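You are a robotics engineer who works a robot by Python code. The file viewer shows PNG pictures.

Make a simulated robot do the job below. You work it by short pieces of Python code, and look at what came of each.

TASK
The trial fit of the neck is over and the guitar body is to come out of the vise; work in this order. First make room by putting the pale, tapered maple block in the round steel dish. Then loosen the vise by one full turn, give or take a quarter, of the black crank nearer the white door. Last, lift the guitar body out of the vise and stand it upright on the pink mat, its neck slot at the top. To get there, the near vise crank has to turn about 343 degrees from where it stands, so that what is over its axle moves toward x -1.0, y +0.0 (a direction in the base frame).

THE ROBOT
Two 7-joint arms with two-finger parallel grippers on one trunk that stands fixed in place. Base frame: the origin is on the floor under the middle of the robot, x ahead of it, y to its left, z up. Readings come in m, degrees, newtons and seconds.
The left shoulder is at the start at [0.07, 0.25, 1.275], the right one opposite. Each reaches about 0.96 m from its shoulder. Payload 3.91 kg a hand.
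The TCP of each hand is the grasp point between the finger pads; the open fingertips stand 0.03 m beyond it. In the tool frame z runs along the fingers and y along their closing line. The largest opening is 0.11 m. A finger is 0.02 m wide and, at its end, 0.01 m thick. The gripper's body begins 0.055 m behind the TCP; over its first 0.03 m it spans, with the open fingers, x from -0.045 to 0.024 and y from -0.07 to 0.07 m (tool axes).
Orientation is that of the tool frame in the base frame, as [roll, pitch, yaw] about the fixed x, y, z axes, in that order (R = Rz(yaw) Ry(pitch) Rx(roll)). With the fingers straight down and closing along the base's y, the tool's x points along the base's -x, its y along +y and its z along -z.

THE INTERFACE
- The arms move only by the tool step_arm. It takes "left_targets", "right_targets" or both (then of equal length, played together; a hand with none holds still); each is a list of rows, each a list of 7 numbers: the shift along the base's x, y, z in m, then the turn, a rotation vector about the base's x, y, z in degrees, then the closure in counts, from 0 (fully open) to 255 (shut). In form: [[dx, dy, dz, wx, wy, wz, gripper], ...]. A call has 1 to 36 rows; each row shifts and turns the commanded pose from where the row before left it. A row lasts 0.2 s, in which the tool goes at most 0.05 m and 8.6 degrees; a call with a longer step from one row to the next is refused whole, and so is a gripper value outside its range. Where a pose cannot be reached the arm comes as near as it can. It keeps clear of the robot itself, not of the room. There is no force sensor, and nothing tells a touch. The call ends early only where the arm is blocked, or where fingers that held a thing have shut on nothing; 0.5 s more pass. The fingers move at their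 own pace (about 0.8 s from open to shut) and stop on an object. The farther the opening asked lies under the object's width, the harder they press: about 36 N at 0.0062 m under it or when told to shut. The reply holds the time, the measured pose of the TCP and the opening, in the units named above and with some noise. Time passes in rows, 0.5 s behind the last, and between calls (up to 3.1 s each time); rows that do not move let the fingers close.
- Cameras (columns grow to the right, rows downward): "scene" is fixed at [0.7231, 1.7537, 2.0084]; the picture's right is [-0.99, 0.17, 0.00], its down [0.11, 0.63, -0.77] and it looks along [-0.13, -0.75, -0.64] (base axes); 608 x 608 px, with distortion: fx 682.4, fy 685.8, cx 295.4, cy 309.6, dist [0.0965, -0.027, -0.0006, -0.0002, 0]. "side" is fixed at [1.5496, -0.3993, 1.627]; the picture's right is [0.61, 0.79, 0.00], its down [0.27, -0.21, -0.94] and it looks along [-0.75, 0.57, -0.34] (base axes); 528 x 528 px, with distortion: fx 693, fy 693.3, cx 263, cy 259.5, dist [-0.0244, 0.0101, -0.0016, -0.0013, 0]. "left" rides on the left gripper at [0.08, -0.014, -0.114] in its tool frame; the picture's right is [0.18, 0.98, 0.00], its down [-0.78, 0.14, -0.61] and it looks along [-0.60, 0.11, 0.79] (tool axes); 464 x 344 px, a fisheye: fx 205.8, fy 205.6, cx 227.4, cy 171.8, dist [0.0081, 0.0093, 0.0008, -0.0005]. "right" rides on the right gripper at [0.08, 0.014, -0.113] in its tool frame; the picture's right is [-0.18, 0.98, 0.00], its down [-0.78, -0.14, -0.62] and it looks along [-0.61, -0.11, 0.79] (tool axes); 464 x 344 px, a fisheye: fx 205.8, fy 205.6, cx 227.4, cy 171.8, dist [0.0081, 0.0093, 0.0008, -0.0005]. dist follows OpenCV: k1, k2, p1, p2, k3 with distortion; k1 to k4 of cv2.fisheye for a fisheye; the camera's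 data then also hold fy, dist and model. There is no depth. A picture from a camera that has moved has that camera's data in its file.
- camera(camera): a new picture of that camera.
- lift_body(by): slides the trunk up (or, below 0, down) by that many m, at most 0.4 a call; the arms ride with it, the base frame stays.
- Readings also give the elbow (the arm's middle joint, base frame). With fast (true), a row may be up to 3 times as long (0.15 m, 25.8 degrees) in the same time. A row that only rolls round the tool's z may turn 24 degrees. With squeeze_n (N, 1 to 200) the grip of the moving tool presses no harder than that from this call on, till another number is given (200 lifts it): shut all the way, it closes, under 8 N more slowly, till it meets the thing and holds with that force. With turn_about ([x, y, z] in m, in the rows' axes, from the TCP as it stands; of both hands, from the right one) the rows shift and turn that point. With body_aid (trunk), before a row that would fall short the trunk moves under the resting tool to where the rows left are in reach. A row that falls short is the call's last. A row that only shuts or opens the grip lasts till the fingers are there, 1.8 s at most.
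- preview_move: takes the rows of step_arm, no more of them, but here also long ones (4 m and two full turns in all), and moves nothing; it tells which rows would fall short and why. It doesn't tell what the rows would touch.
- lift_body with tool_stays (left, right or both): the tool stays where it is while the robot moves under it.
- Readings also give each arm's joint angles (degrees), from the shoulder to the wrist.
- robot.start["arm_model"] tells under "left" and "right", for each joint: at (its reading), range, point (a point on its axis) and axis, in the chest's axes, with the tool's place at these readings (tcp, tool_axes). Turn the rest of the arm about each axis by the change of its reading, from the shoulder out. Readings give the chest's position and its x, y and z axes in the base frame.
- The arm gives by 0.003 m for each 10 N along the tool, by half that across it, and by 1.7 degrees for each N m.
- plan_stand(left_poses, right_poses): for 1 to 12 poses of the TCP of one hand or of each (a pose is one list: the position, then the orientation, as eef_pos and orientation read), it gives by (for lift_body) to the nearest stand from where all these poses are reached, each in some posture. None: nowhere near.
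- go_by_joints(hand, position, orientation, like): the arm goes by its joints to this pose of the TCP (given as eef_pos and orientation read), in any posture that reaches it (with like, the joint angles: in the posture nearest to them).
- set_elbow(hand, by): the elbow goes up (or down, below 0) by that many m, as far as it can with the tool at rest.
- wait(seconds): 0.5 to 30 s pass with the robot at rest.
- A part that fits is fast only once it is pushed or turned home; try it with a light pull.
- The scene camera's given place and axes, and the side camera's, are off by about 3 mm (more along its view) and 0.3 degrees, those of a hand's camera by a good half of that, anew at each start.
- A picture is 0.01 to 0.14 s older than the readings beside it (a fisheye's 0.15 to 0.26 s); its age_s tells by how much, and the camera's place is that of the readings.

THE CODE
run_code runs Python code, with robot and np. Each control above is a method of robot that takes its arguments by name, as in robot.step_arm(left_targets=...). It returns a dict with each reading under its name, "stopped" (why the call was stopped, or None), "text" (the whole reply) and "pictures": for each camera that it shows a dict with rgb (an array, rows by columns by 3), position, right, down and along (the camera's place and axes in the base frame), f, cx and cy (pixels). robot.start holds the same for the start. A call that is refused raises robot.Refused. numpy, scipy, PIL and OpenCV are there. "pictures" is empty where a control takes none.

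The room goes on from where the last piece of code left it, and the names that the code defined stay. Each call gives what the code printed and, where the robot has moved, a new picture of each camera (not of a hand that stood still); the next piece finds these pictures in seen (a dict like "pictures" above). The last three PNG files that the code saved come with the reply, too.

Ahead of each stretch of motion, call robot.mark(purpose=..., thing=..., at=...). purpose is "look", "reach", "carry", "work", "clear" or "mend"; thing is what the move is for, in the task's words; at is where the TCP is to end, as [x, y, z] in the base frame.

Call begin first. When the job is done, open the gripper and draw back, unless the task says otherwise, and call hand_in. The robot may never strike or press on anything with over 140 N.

Request:
begin()

```text
The code runs in /workdir/runs/start0.
t: 0.0
left_eef_pos: [0.47, 0.4907, 1.2892]
left_orientation: [-179.9, 0.0, 180.0]
left_grip_width: 0.1101
left_joint angles: [-8.5, 116.3, 19.9, 104.0, 117.6, -92.9, 21.3]
left_elbow: [0.1169, 0.6062, 1.4542]
right_eef_pos: [0.5722, 0.0847, 1.4142]
right_orientation: [-180.0, -0.1, 180.0]
right_grip_width: 0.1102
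right_joint angles: [117.4, -0.4, -78.7, 61.2, -69.9, 111.8, -111.8]
right_elbow: [0.4248, -0.2265, 1.4621]
trunk travel left (down, up): [-0.71, 0.23]
chest position: [0.0056, 0.0025, 1.2749]
chest axes: [[1.0, 0.0, -0.0034], [0.0, 1.0, -0.0021], [0.0034, 0.0021, 1.0]]
at 0 s; pictures: scene, right, left, side
```

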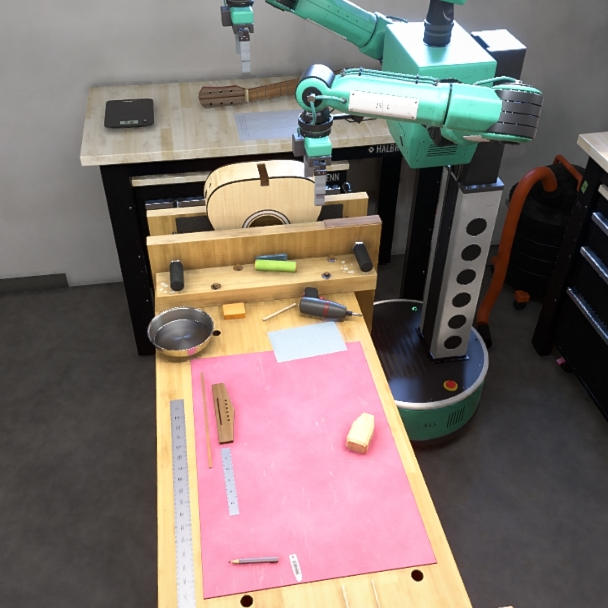

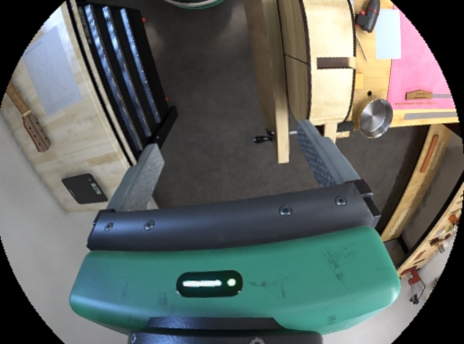

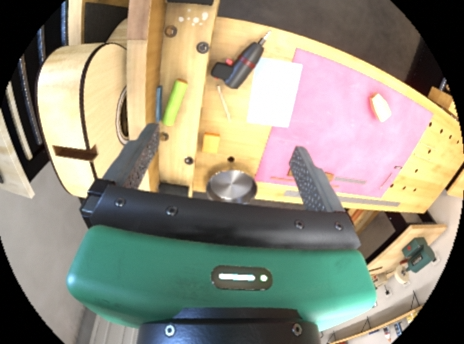

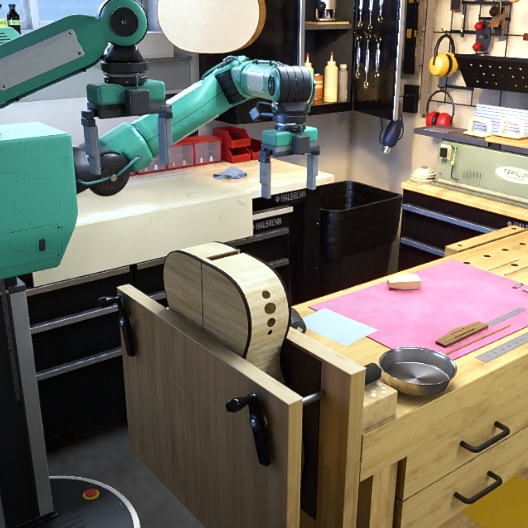

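```python
import cv2, json
from PIL import Image
S=robot.start
print(S.keys())
for k,p in S['pictures'].items():
    print(k,{a:(b if a!='rgb' else b.shape) for a,b in p.items()})
print(S['arm_model'])
def save(name,rgb,scale=2,box=None):
    im=Image.fromarray(rgb)
    if box: im=im.crop(box)
    im=im.resize((int(im.width*scale),int(im.height*scale)),Image.BICUBIC)
    im.save(name)
P0=S['pictures']
save('scene.png',P0['scene']['rgb'],2)
save('side.png',P0['side']['rgb'],2.3)
save('right.png',P0['right']['rgb'],3)
save('left.png',P0['left']['rgb'],3)
```

```text
dict_keys(['stopped', 'text', 't', 'left_eef_pos', 'left_orientation', 'left_grip_width', 'left_joint angles', 'left_elbow', 'right_eef_pos', 'right_orientation', 'right_grip_width', 'right_joint angles', 'right_elbow', 'trunk travel left (down, up)', 'chest position', 'chest axes', 'pictures', 'arm_model'])
scene {'position': array([0.7231, 1.7537, 2.0084]), 'right': array([-0.9854,  0.1704,  0.    ]), 'down': array([ 0.1096,  0.6335, -0.7659]), 'along': array([-0.1305, -0.7547, -0.6429]), 'f': 682.4, 'cx': 295.4, 'cy': 309.6, 'fy': 685.8, 'dist': array([ 0.0965, -0.027 , -0.0006, -0.0002,  0.    ]), 'model': 'radial', 'age_s': 0.045, 'rgb': (608, 608, 3)}
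right {'position': array([0.4909, 0.0996, 1.527 ]), 'right': array([ 0.1797,  0.9837, -0.0025]), 'down': array([ 0.7766, -0.1403,  0.6142]), 'along': array([ 0.6039, -0.1124, -0.7892]), 'f': 205.8, 'cx': 227.4, 'cy': 171.8, 'fy': 205.6, 'dist': array([ 0.0081,  0.0093,  0.0008, -0.0005]), 'model': 'fisheye', 'age_s': 0.152, 'rgb': (344, 464, 3)}
left {'position': array([0.3912, 0.4766, 1.4013]), 'right': array([-1.783e-01,  9.840e-01, -2.000e-04]), 'down': array([0.7766, 0.1409, 0.6141]), 'along': array([ 0.6043,  0.1093, -0.7893]), 'f': 205.8, 'cx': 227.4, 'cy': 171.8, 'fy': 205.6, 'dist': array([ 0.0081,  0.0093,  0.0008, -0.0005]), 'model': 'fisheye', 'age_s': 0.23, 'rgb': (344, 464, 3)}
side {'position': array([ 1.5496, -0.3993,  1.627 ]), 'right': array([0.607 , 0.7947, 0.    ]), 'down': array([ 0.2739, -0.2092, -0.9387]), 'along': array([-0.746 ,  0.5698, -0.3446]), 'f': 693.0, 'cx': 263.0, 'cy': 259.5, 'fy': 693.3, 'dist': array([-0.0244,  0.0101, -0.0016, -0.0013,  0.    ]), 'model': 'radial', 'age_s': 0.042, 'rgb': (528, 528, 3)}
{'left': {'at': [-8.46, 116.26, 19.89, 103.97, 117.57, -92.92, 21.32], 'range': [[-66.0, 170.0], [-23.0, 147.0], [-147.0, 147.0], [2.0, 144.0], [-164.0, 164.0], [-115.0, 115.0], [-172.0, 172.0]], 'point': [[0.0656, 0.1718, 0.0009], [0.0656, 0.2474, 0.0011], [0.0733, 0.3549, 0.0538], [0.1105, 0.6027, 0.1803], [0.2266, 0.5764, 0.1962], [0.4607, 0.4852, 0.2101], [0.461, 0.4854, 0.1552]], 'axis': [[0.0, -1.0, -0.0021], [0.9896, 0.0003, -0.1437], [-0.0636, -0.8959, -0.4397], [0.2155, 0.4179, -0.8826], [-0.9303, 0.3627, -0.0554], [-0.3629, -0.9318, -0.0054], [-0.0062, -0.0034, 1.0]], 'slides': [False, False, False, False, False, False, False], 'tcp': [0.4619, 0.4858, 0.0202], 'tool_axes': [[-1.0, -0.0007, -0.0062], [-0.0007, 1.0, 0.0034], [0.0062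, 0.0034, -1.0]]}, 'right': {'at': [117.44, -0.38, -78.66, 61.15, -69.89, 111.76, -111.78], 'range': [[-66.0, 170.0], [-23.0, 147.0], [-147.0, 147.0], [2.0, 144.0], [-164.0, 164.0], [-115.0, 115.0], [-172.0, 172.0]], 'point': [[0.0656, -0.177, 0.0002], [0.0656, -0.2526, 0.0], [0.1719, -0.252, 0.0557], [0.4181, -0.2307, 0.189], [0.4751, -0.1381, 0.2399], [0.5612, 0.0786, 0.3344], [0.5615, 0.0787, 0.2794]], 'axis': [[0.0, -1.0, -0.0021], [0.4638, 0.0018, -0.8859], [0.8859, 0.0057, 0.4638], [-0.4536, -0.1984, 0.8688], [0.3425, 0.8612, 0.3754], [-0.9286, 0.3711, -0.0043], [0.0059, 0.0032, -1.0]], 'slides': [False, False, False, False, False, False, False], 'tcp': [0.5623, 0.0792, 0.1444], 'tool_axes': [[-1.0, 0.0001, -0.0059], [0.0001, 1.0, 0.0032], [0.0059, 0.0032, -1.0]]}}
at 0 s; pictures: side.png, right.png, left.png
```

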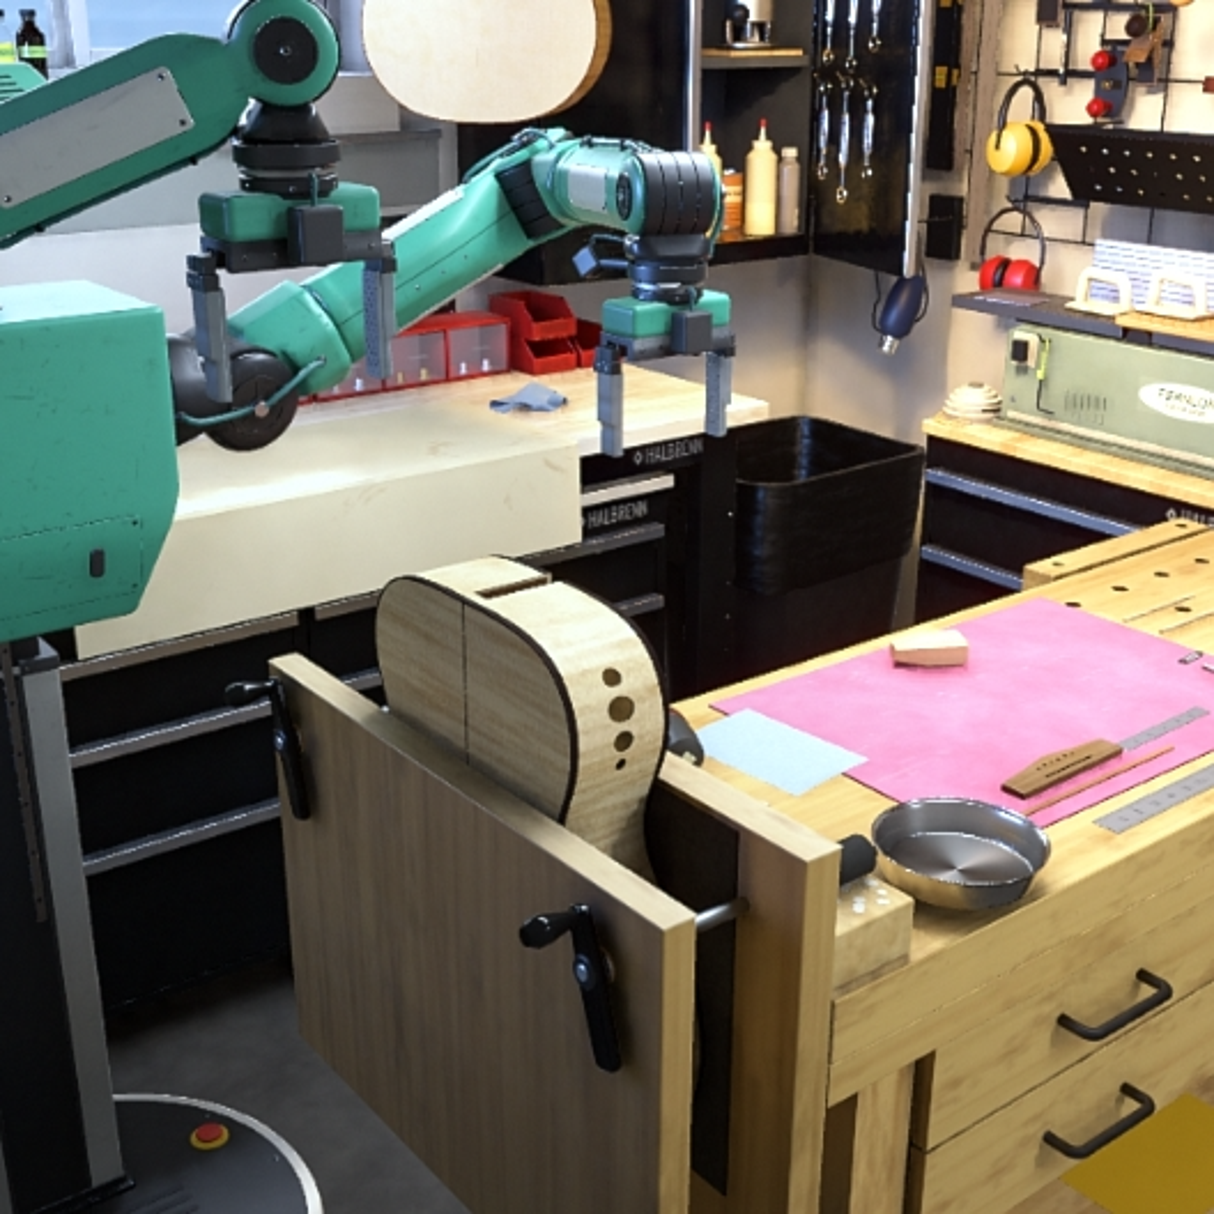

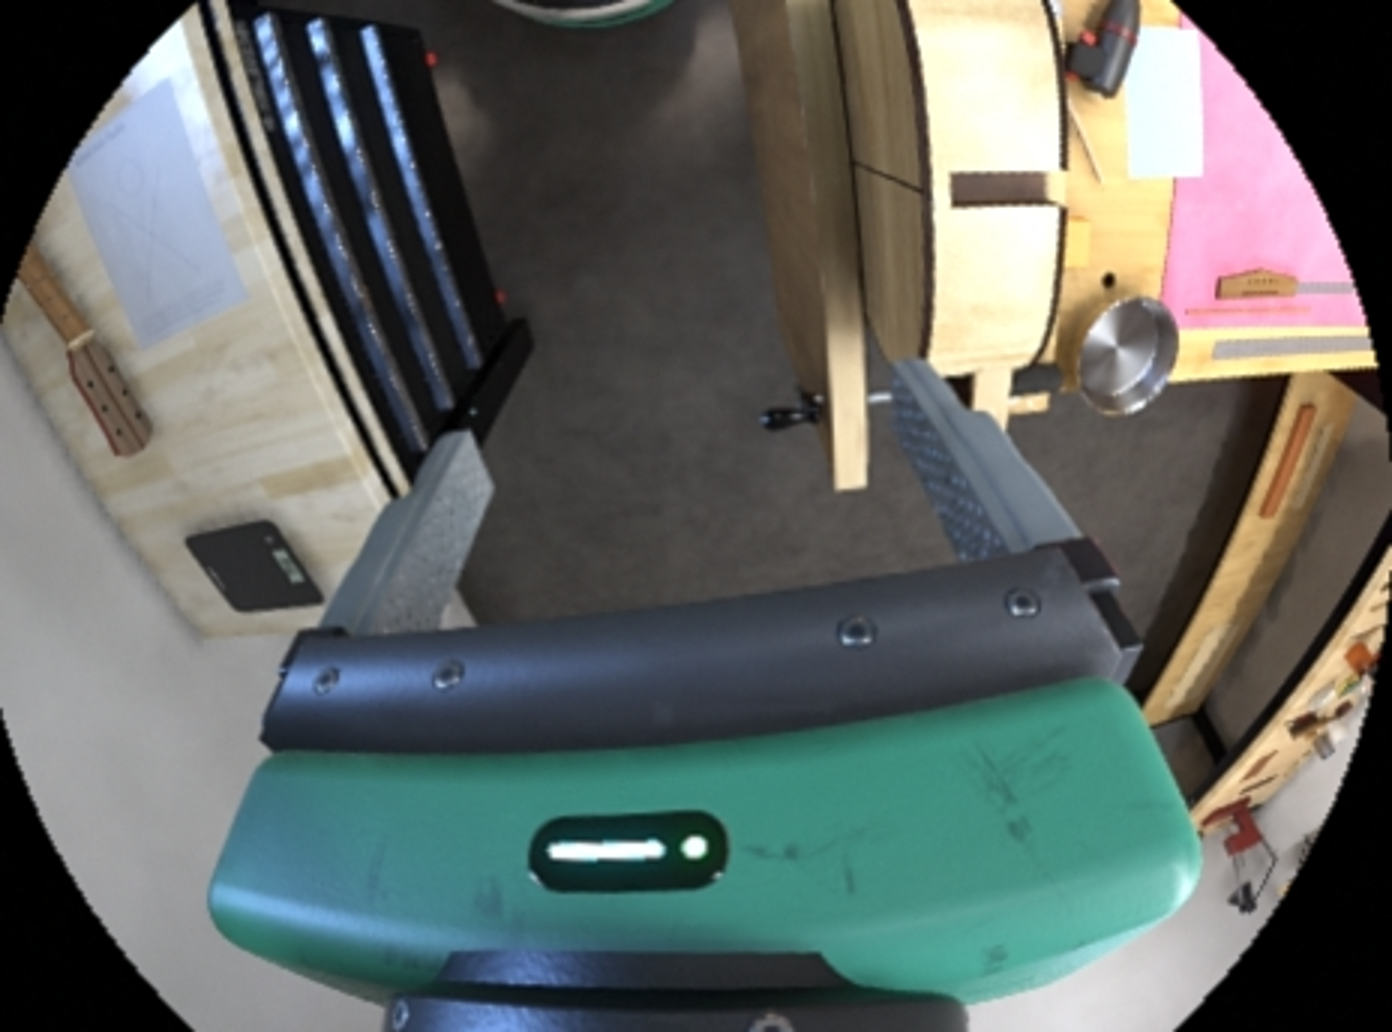

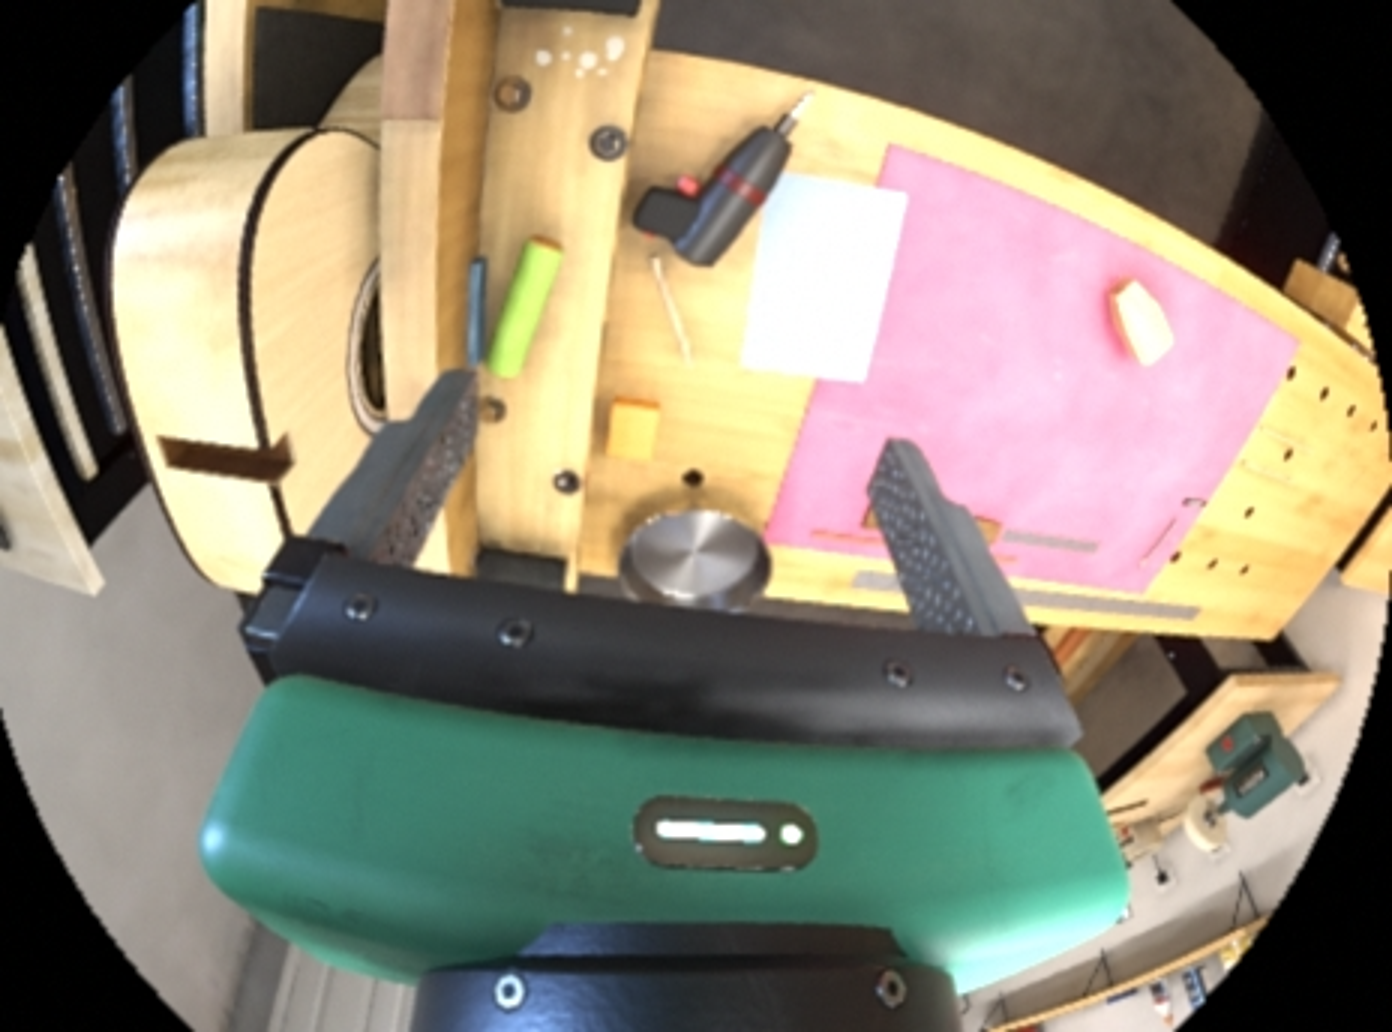

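View /workdir/runs/start0/scene.png

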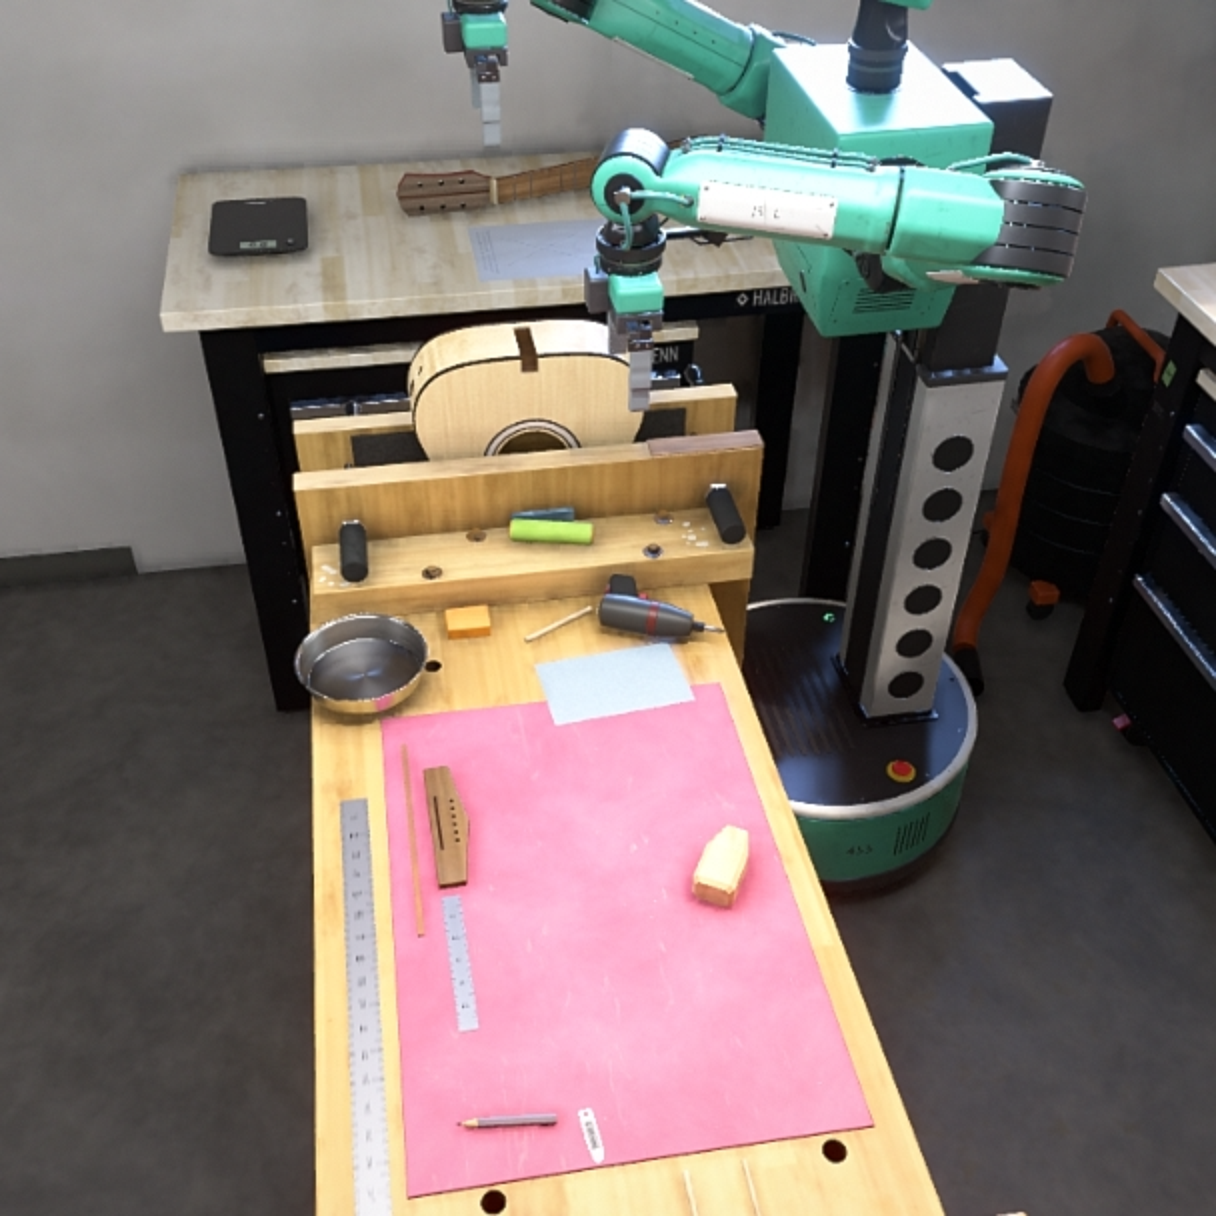

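```python
from scipy.spatial.transform import Rotation as Rot
def KD(p):
    return np.array([[p['f'],0,p['cx']],[0,p.get('fy',p['f']),p['cy']],[0,0,1.]]),np.array(p['dist'],float)
def Rc(p): return np.array([p['right'],p['down'],p['along']]).T
def ray(p,uv):
    K,D=KD(p); pt=np.array([[uv]],float)
    if p['model']=='fisheye':
        xd=(uv[0]-K[0,2])/K[0,0]; yd=(uv[1]-K[1,2])/K[1,1]
        td=np.hypot(xd,yd); t=td
        for i in range(30):
            f=t*(1+D[0]*t**2+D[1]*t**4+D[2]*t**6+D[3]*t**8)-td
            t-=f/(1+3*D[0]*t**2+5*D[1]*t**4+7*D[2]*t**6+9*D[3]*t**8)
        d=np.array([np.sin(t)*xd/max(td,1e-9),np.sin(t)*yd/max(td,1e-9),np.cos(t)])
    else:
        n=cv2.undistortPoints(pt,K,D)[0,0]; d=np.array([n[0],n[1],1.])
    d=Rc(p)@d
    return np.array(p['position'],float),d/np.linalg.norm(d)
def proj(p,X):
    X=np.atleast_2d(np.array(X,float)); K,D=KD(p)
    c=(X-p['position'])@np.linalg.inv(Rc(p)).T
    if p['model']=='fisheye':
        r=np.hypot(c[:,0],c[:,1]); t=np.arctan2(r,c[:,2])
        td=t*(1+D[0]*t**2+D[1]*t**4+D[2]*t**6+D[3]*t**8)
        return np.c_[K[0,0]*td*c[:,0]/np.maximum(r,1e-9)+K[0,2],K[1,1]*td*c[:,1]/np.maximum(r,1e-9)+K[1,2]]
    return cv2.projectPoints(c,np.zeros(3),np.zeros(3),K,D)[0][:,0]
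def tri(*obs,verbose=True):
    A=np.zeros((3,3));b=np.zeros(3)
    for p,uv in obs:
        o,d=ray(p,uv);M=np.eye(3)-np.outer(d,d);A+=M;b+=M@o
    X=np.linalg.solve(A,b)
    res=[np.round(proj(p,X)[0]-uv,1).tolist() for p,uv in obs]
    if verbose: print(np.round(X,4),res)
    return X
def onplane(p,uv,ax,val):
    o,d=ray(p,uv);return o+d*(val-o[ax])/d[ax]
def crop(name,p,box,scale=6,grid=10,pts=None):
    rgb=p['rgb'] if isinstance(p,dict) else p
    x0,y0,x1,y1=box
    im=cv2.resize(np.ascontiguousarray(rgb[y0:y1,x0:x1]),None,fx=scale,fy=scale,interpolation=cv2.INTER_CUBIC)
    f=lambda u,v:(int(round((u-x0+.5)*scale-.5)),int(round((v-y0+.5)*scale-.5)))
    if grid:
        for u in range((x0//grid+1)*grid,x1,grid):
            a=f(u,y0)[0]; cv2.line(im,(a,0),(a,8),(255,255,0),1); 
            if u%(2*grid)==0: cv2.putText(im,str(u),(a-14,22),0,0.45,(255,255,0),1)
            for v in range((y0//grid+1)*grid,y1,grid): cv2.circle(im,f(u,v),1,(0,255,255),-1)
        for v in range((y0//grid+1)*grid,y1,grid):
            a=f(x0,v)[1]; cv2.line(im,(0,a),(8,a),(255,255,0),1)
            if v%(2*grid)==0: cv2.putText(im,str(v),(10,a+5),0,0.45,(255,255,0),1)
    if pts is not None:
        for u,v in pts: cv2.circle(im,f(u,v),2,(255,0,0),-1)
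    if name: Image.fromarray(im).save(name)
    return im
sc,sd,lf,rt=[P0[k] for k in('scene','side','left','right')]
print(ray(lf,(120,330)),ray(lf,(95,320)),ray(lf,(140,335)))
crop('a.png',sd,(200,370,310,480),9)
crop('b.png',sd,(80,270,170,370),10)
crop('c.png',lf,(40,230,200,344),7)
```

```text
(array([0.3912, 0.4766, 1.4013]), array([ 0.95711966, -0.27946019, -0.07631479])) (array([0.3912, 0.4766, 1.4013]), array([ 0.9191973 , -0.38455467, -0.08481762])) (array([0.3912, 0.4766, 1.4013]), array([ 0.9777717 , -0.19513227, -0.07671961]))
at 0 s; pictures: a.png, b.png, c.png
```

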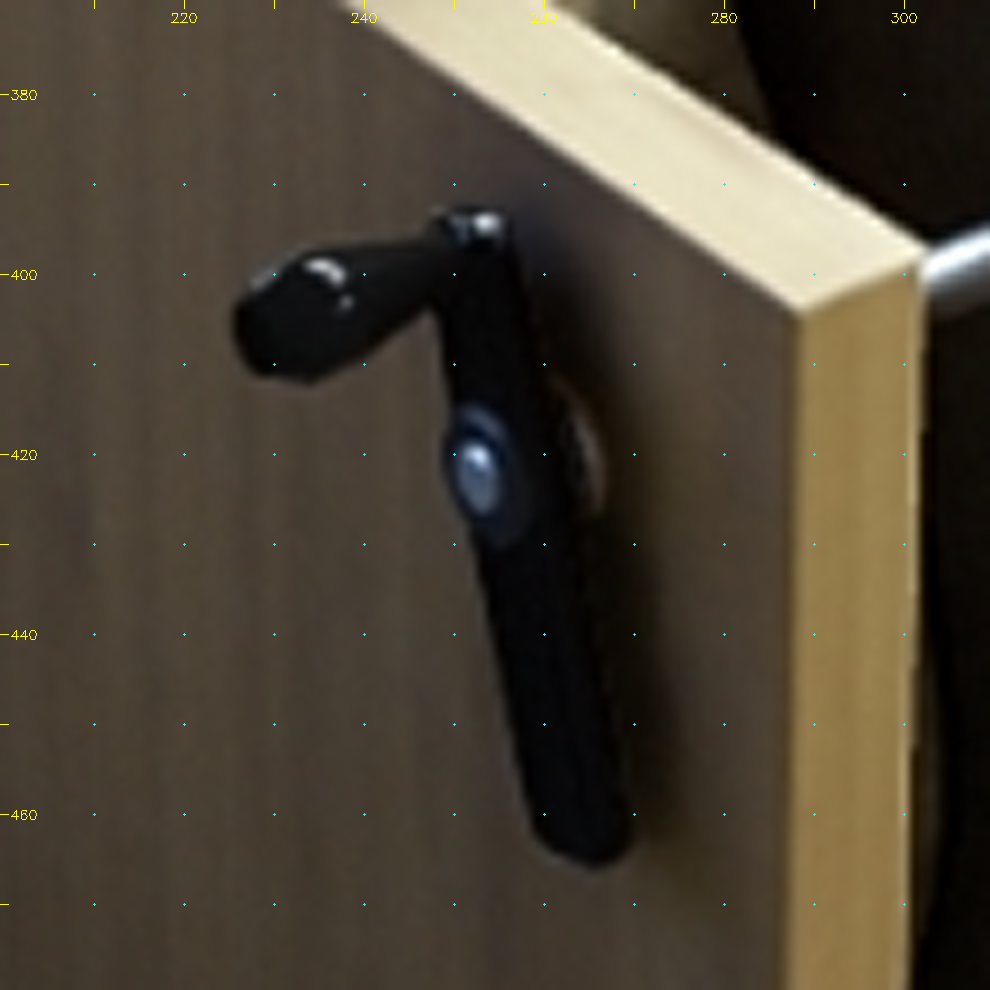

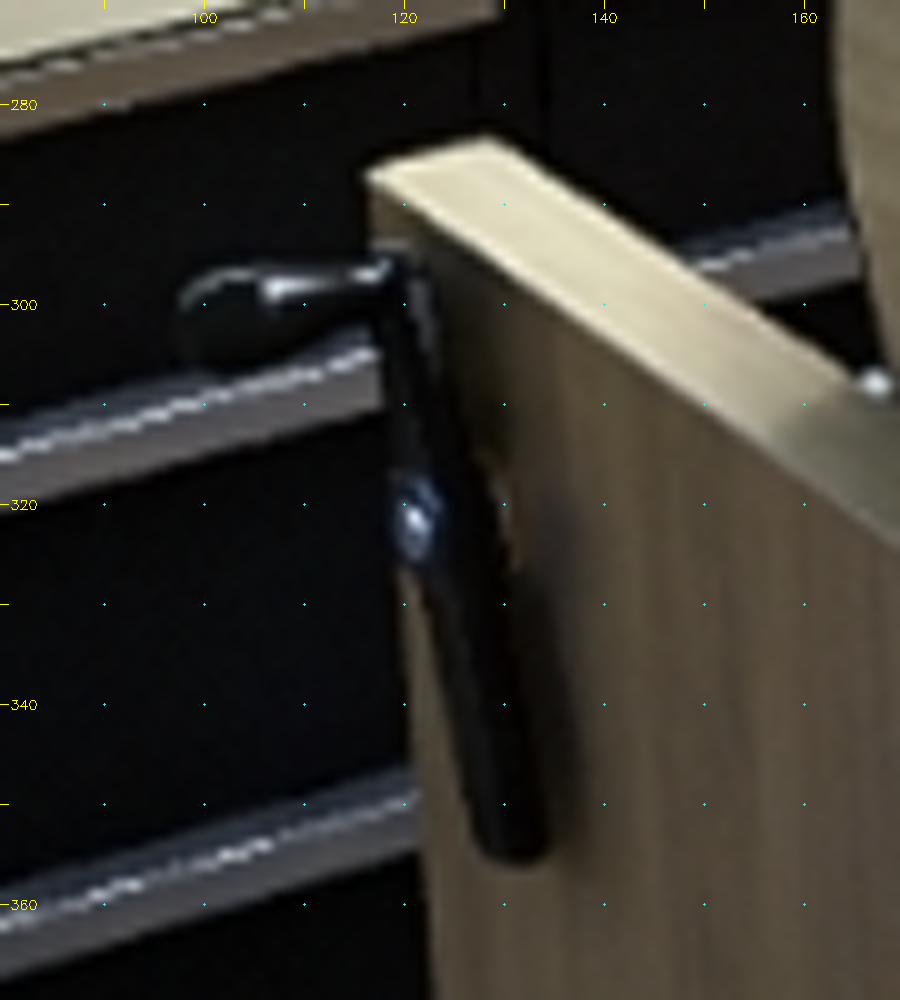

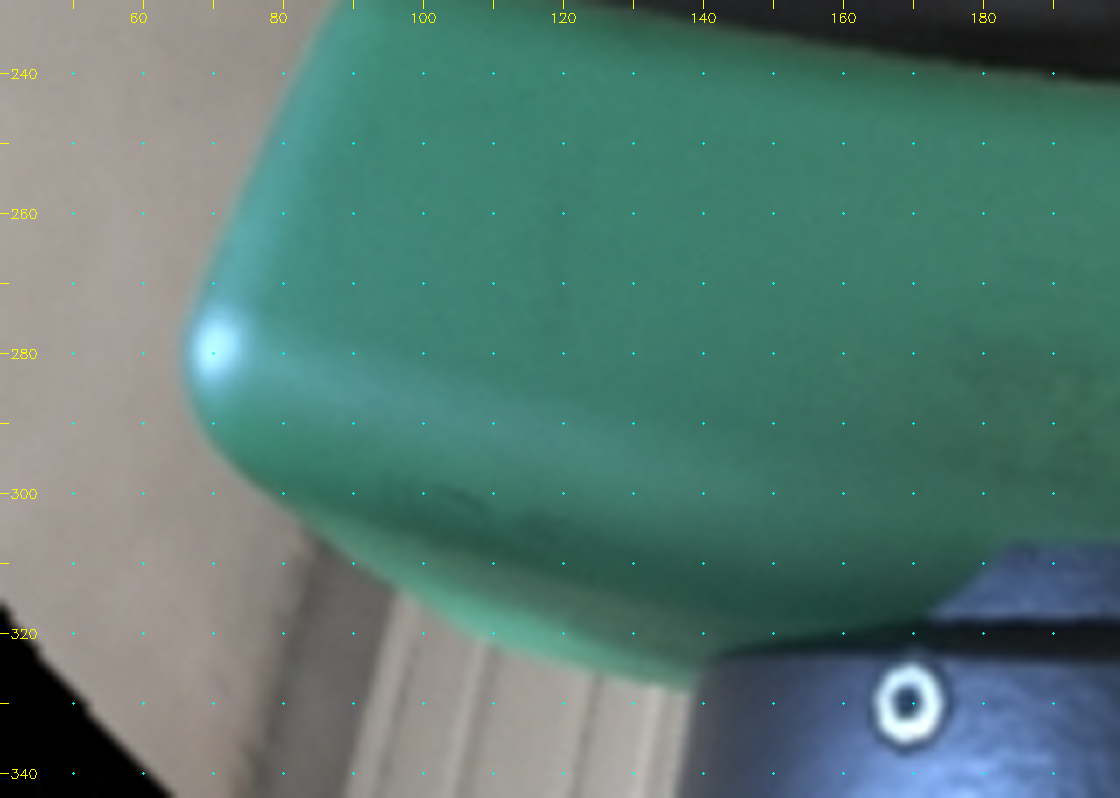

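```python
crop('a.png',sc,(135,145,395,320),5)
crop('b.png',sd,(100,225,400,430),4.5)
crop('c.png',rt,(230,0,420,180),6.5)
```

```text
at 0 s; pictures: a.png, b.png, c.png
```

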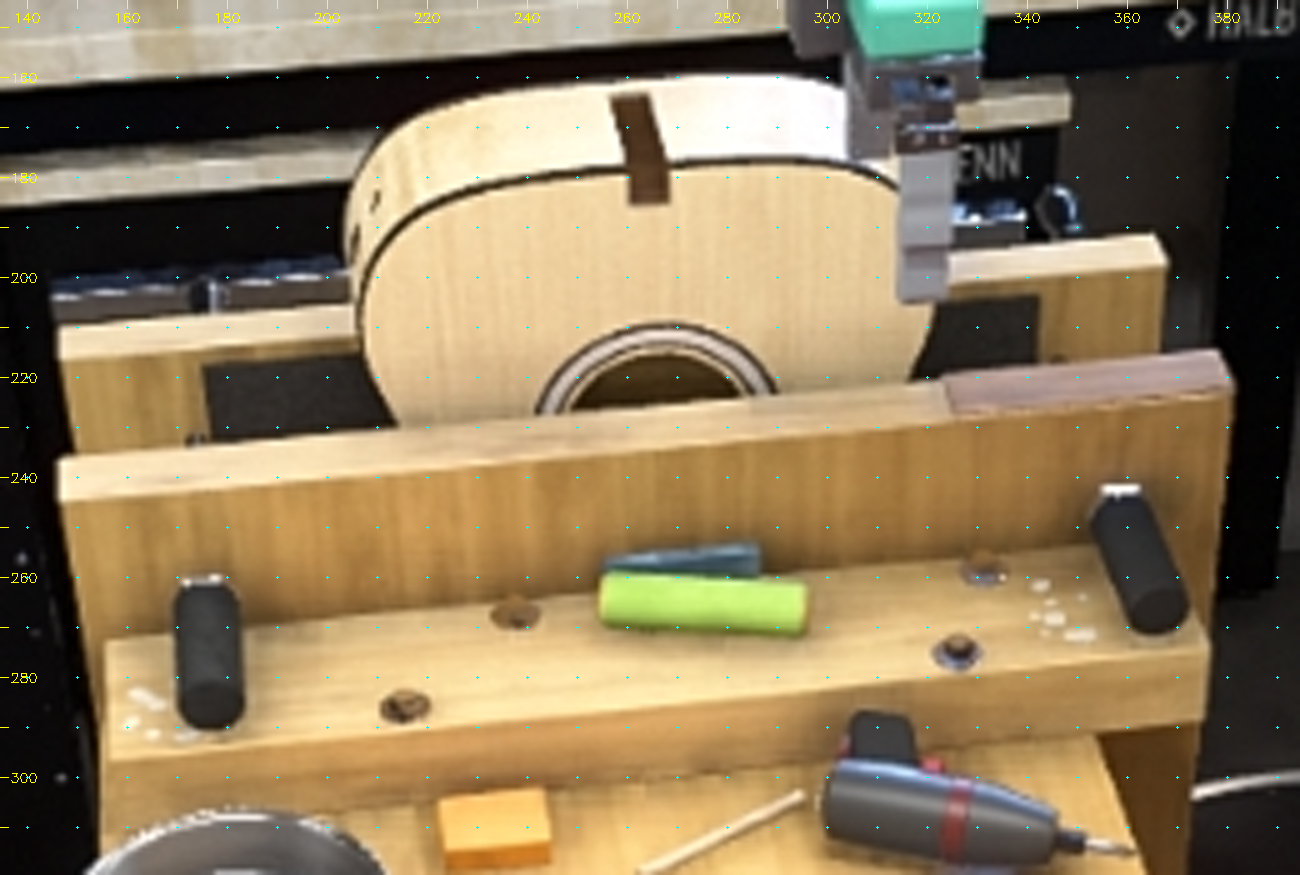

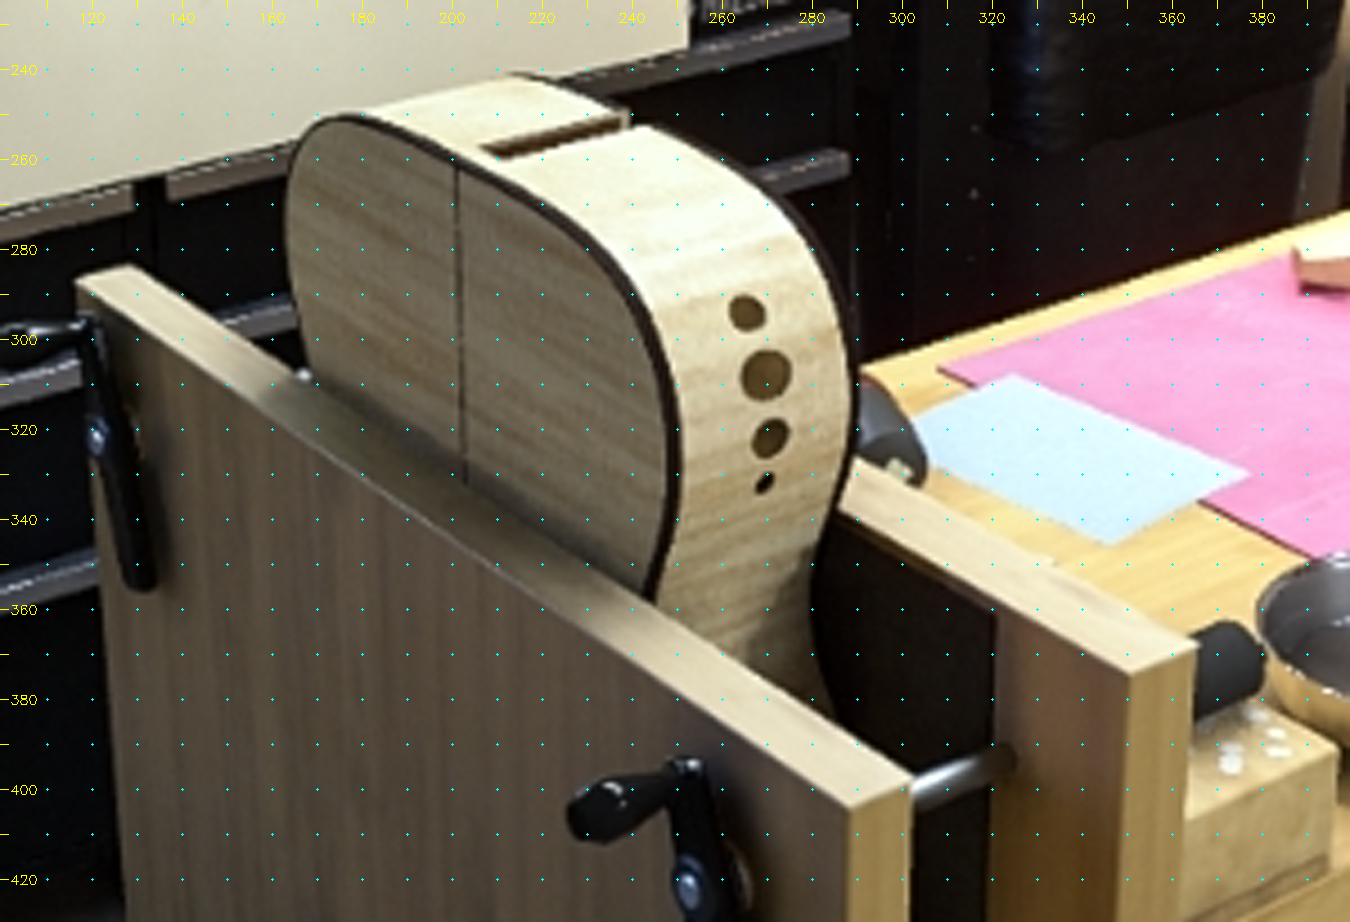

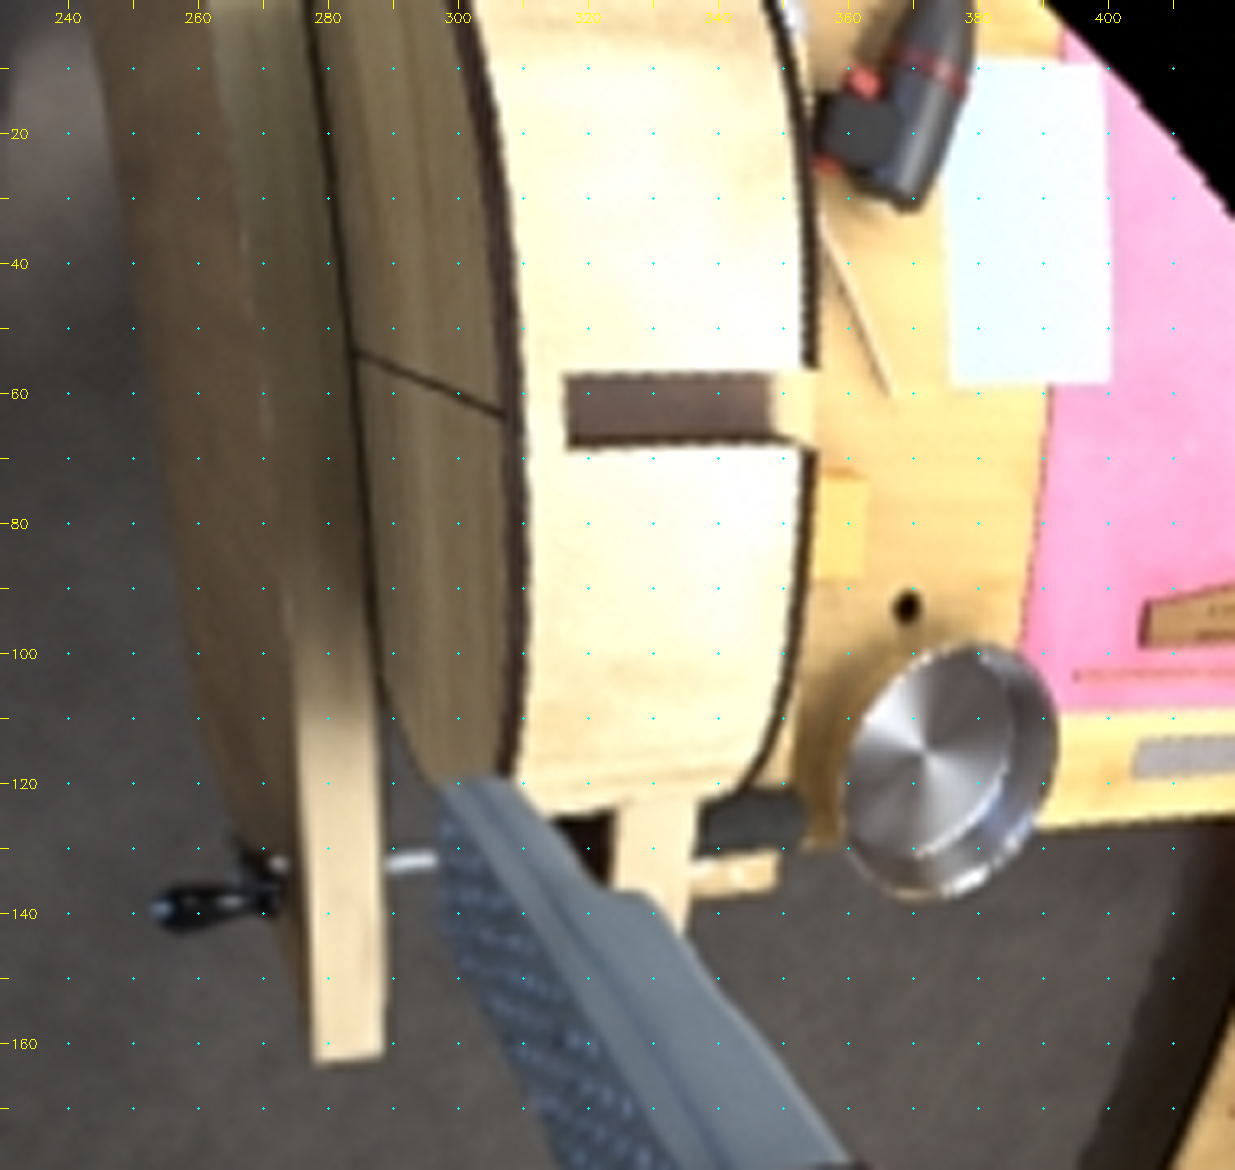

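```python
print('outer jaw far-out'); tri((sc,(146.2,209.6)),(sd,(288.5,404.2)),(rt,(278,162.8)))
print('outer jaw far-in'); tri((sc,(146,216.3)),(sd,(302.3,397.7)),(rt,(288.7,161.5)))
print('outer jaw near-out'); tri((sc,(365.5,191.2)),(sd,(116.2,287)))
print('outer jaw near-in'); tri((sc,(368.3,197.5)),(sd,(128.5,283.3)))
print('inner jaw far-out'); tri((sc,(146,236.3)),(sd,(350.5,374.3)))
print('inner jaw far-in'); tri((sc,(146,244.5)),(sd,(365.2,368.5)))
print('slot end near'); tri((sc,(264.7,163.2)),(sd,(205.5,257.3)),(rt,(316.3,57)))
print('slot end far'); tri((sc,(256.6,163.8)),(sd,(210.5,260)),(rt,(316.6,68.7)))
print('slot front near'); tri((sc,(268.3,176.8)),(sd,(239,249.3)),(rt,(355.3,56)))
print('slot front far'); tri((sc,(259.5,178.5)),(sd,(243.5,252)),(rt,(355.3,68.8)))
print('knob tip'); tri((sd,(230,406.5)),(rt,(253,139.5)))
print('knob root'); tri((sd,(250,399)),(rt,(268.5,138.3)))
crop('a.png',sc,(135,290,450,608),4)
crop('b.png',sd,(295,245,528,410),6)
crop('c.png',lf,(190,10,450,220),5)
```

```text
outer jaw far-out
[0.8453 0.182  1.0588] [[-0.6, 1.1], [-2.9, -0.8], [0.6, 0.6]]
outer jaw far-in
[0.8453 0.2124 1.0586] [[-0.3, 0.8], [-1.5, -0.6], [0.2, 0.4]]
outer jaw near-out
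[0.2605 0.1861 1.0592] [[-0.4, 0.7], [-0.6, -0.8]]
outer jaw near-in
[0.2599 0.2165 1.059 ] [[-0.1, 0.3], [-0.2, -0.3]]
inner jaw far-out
[0.8464 0.3143 1.0657] [[-0.8, 0.7], [-1.3, -1.0]]
inner jaw far-in
[0.8466 0.3481 1.0648] [[-0.7, 0.7], [-1.1, -0.9]]
slot end near
[0.5396 0.237  1.1952] [[-0.8, 0.5], [-1.4, -0.2], [1.1, -0.3]]
slot end far
[0.5593 0.236  1.1955] [[-0.6, 0.2], [-0.9, 0.0], [0.8, -0.4]]
slot front near
[0.54   0.3108 1.1965] [[-0.3, 1.3], [-1.7, -0.9], [0.7, 0.8]]
slot front far
[0.561  0.3098 1.1962] [[-0.3, 0.2], [-0.1, -0.4], [-0.1, -0.3]]
knob tip
[0.7718 0.1233 1.0368] [[-3.4, 1.2], [1.9, 0.7]]
knob root
[0.7736 0.1638 1.0369] [[-1.8, 0.8], [1.1, 0.4]]
at 0 s; pictures: a.png, b.png, c.png
```

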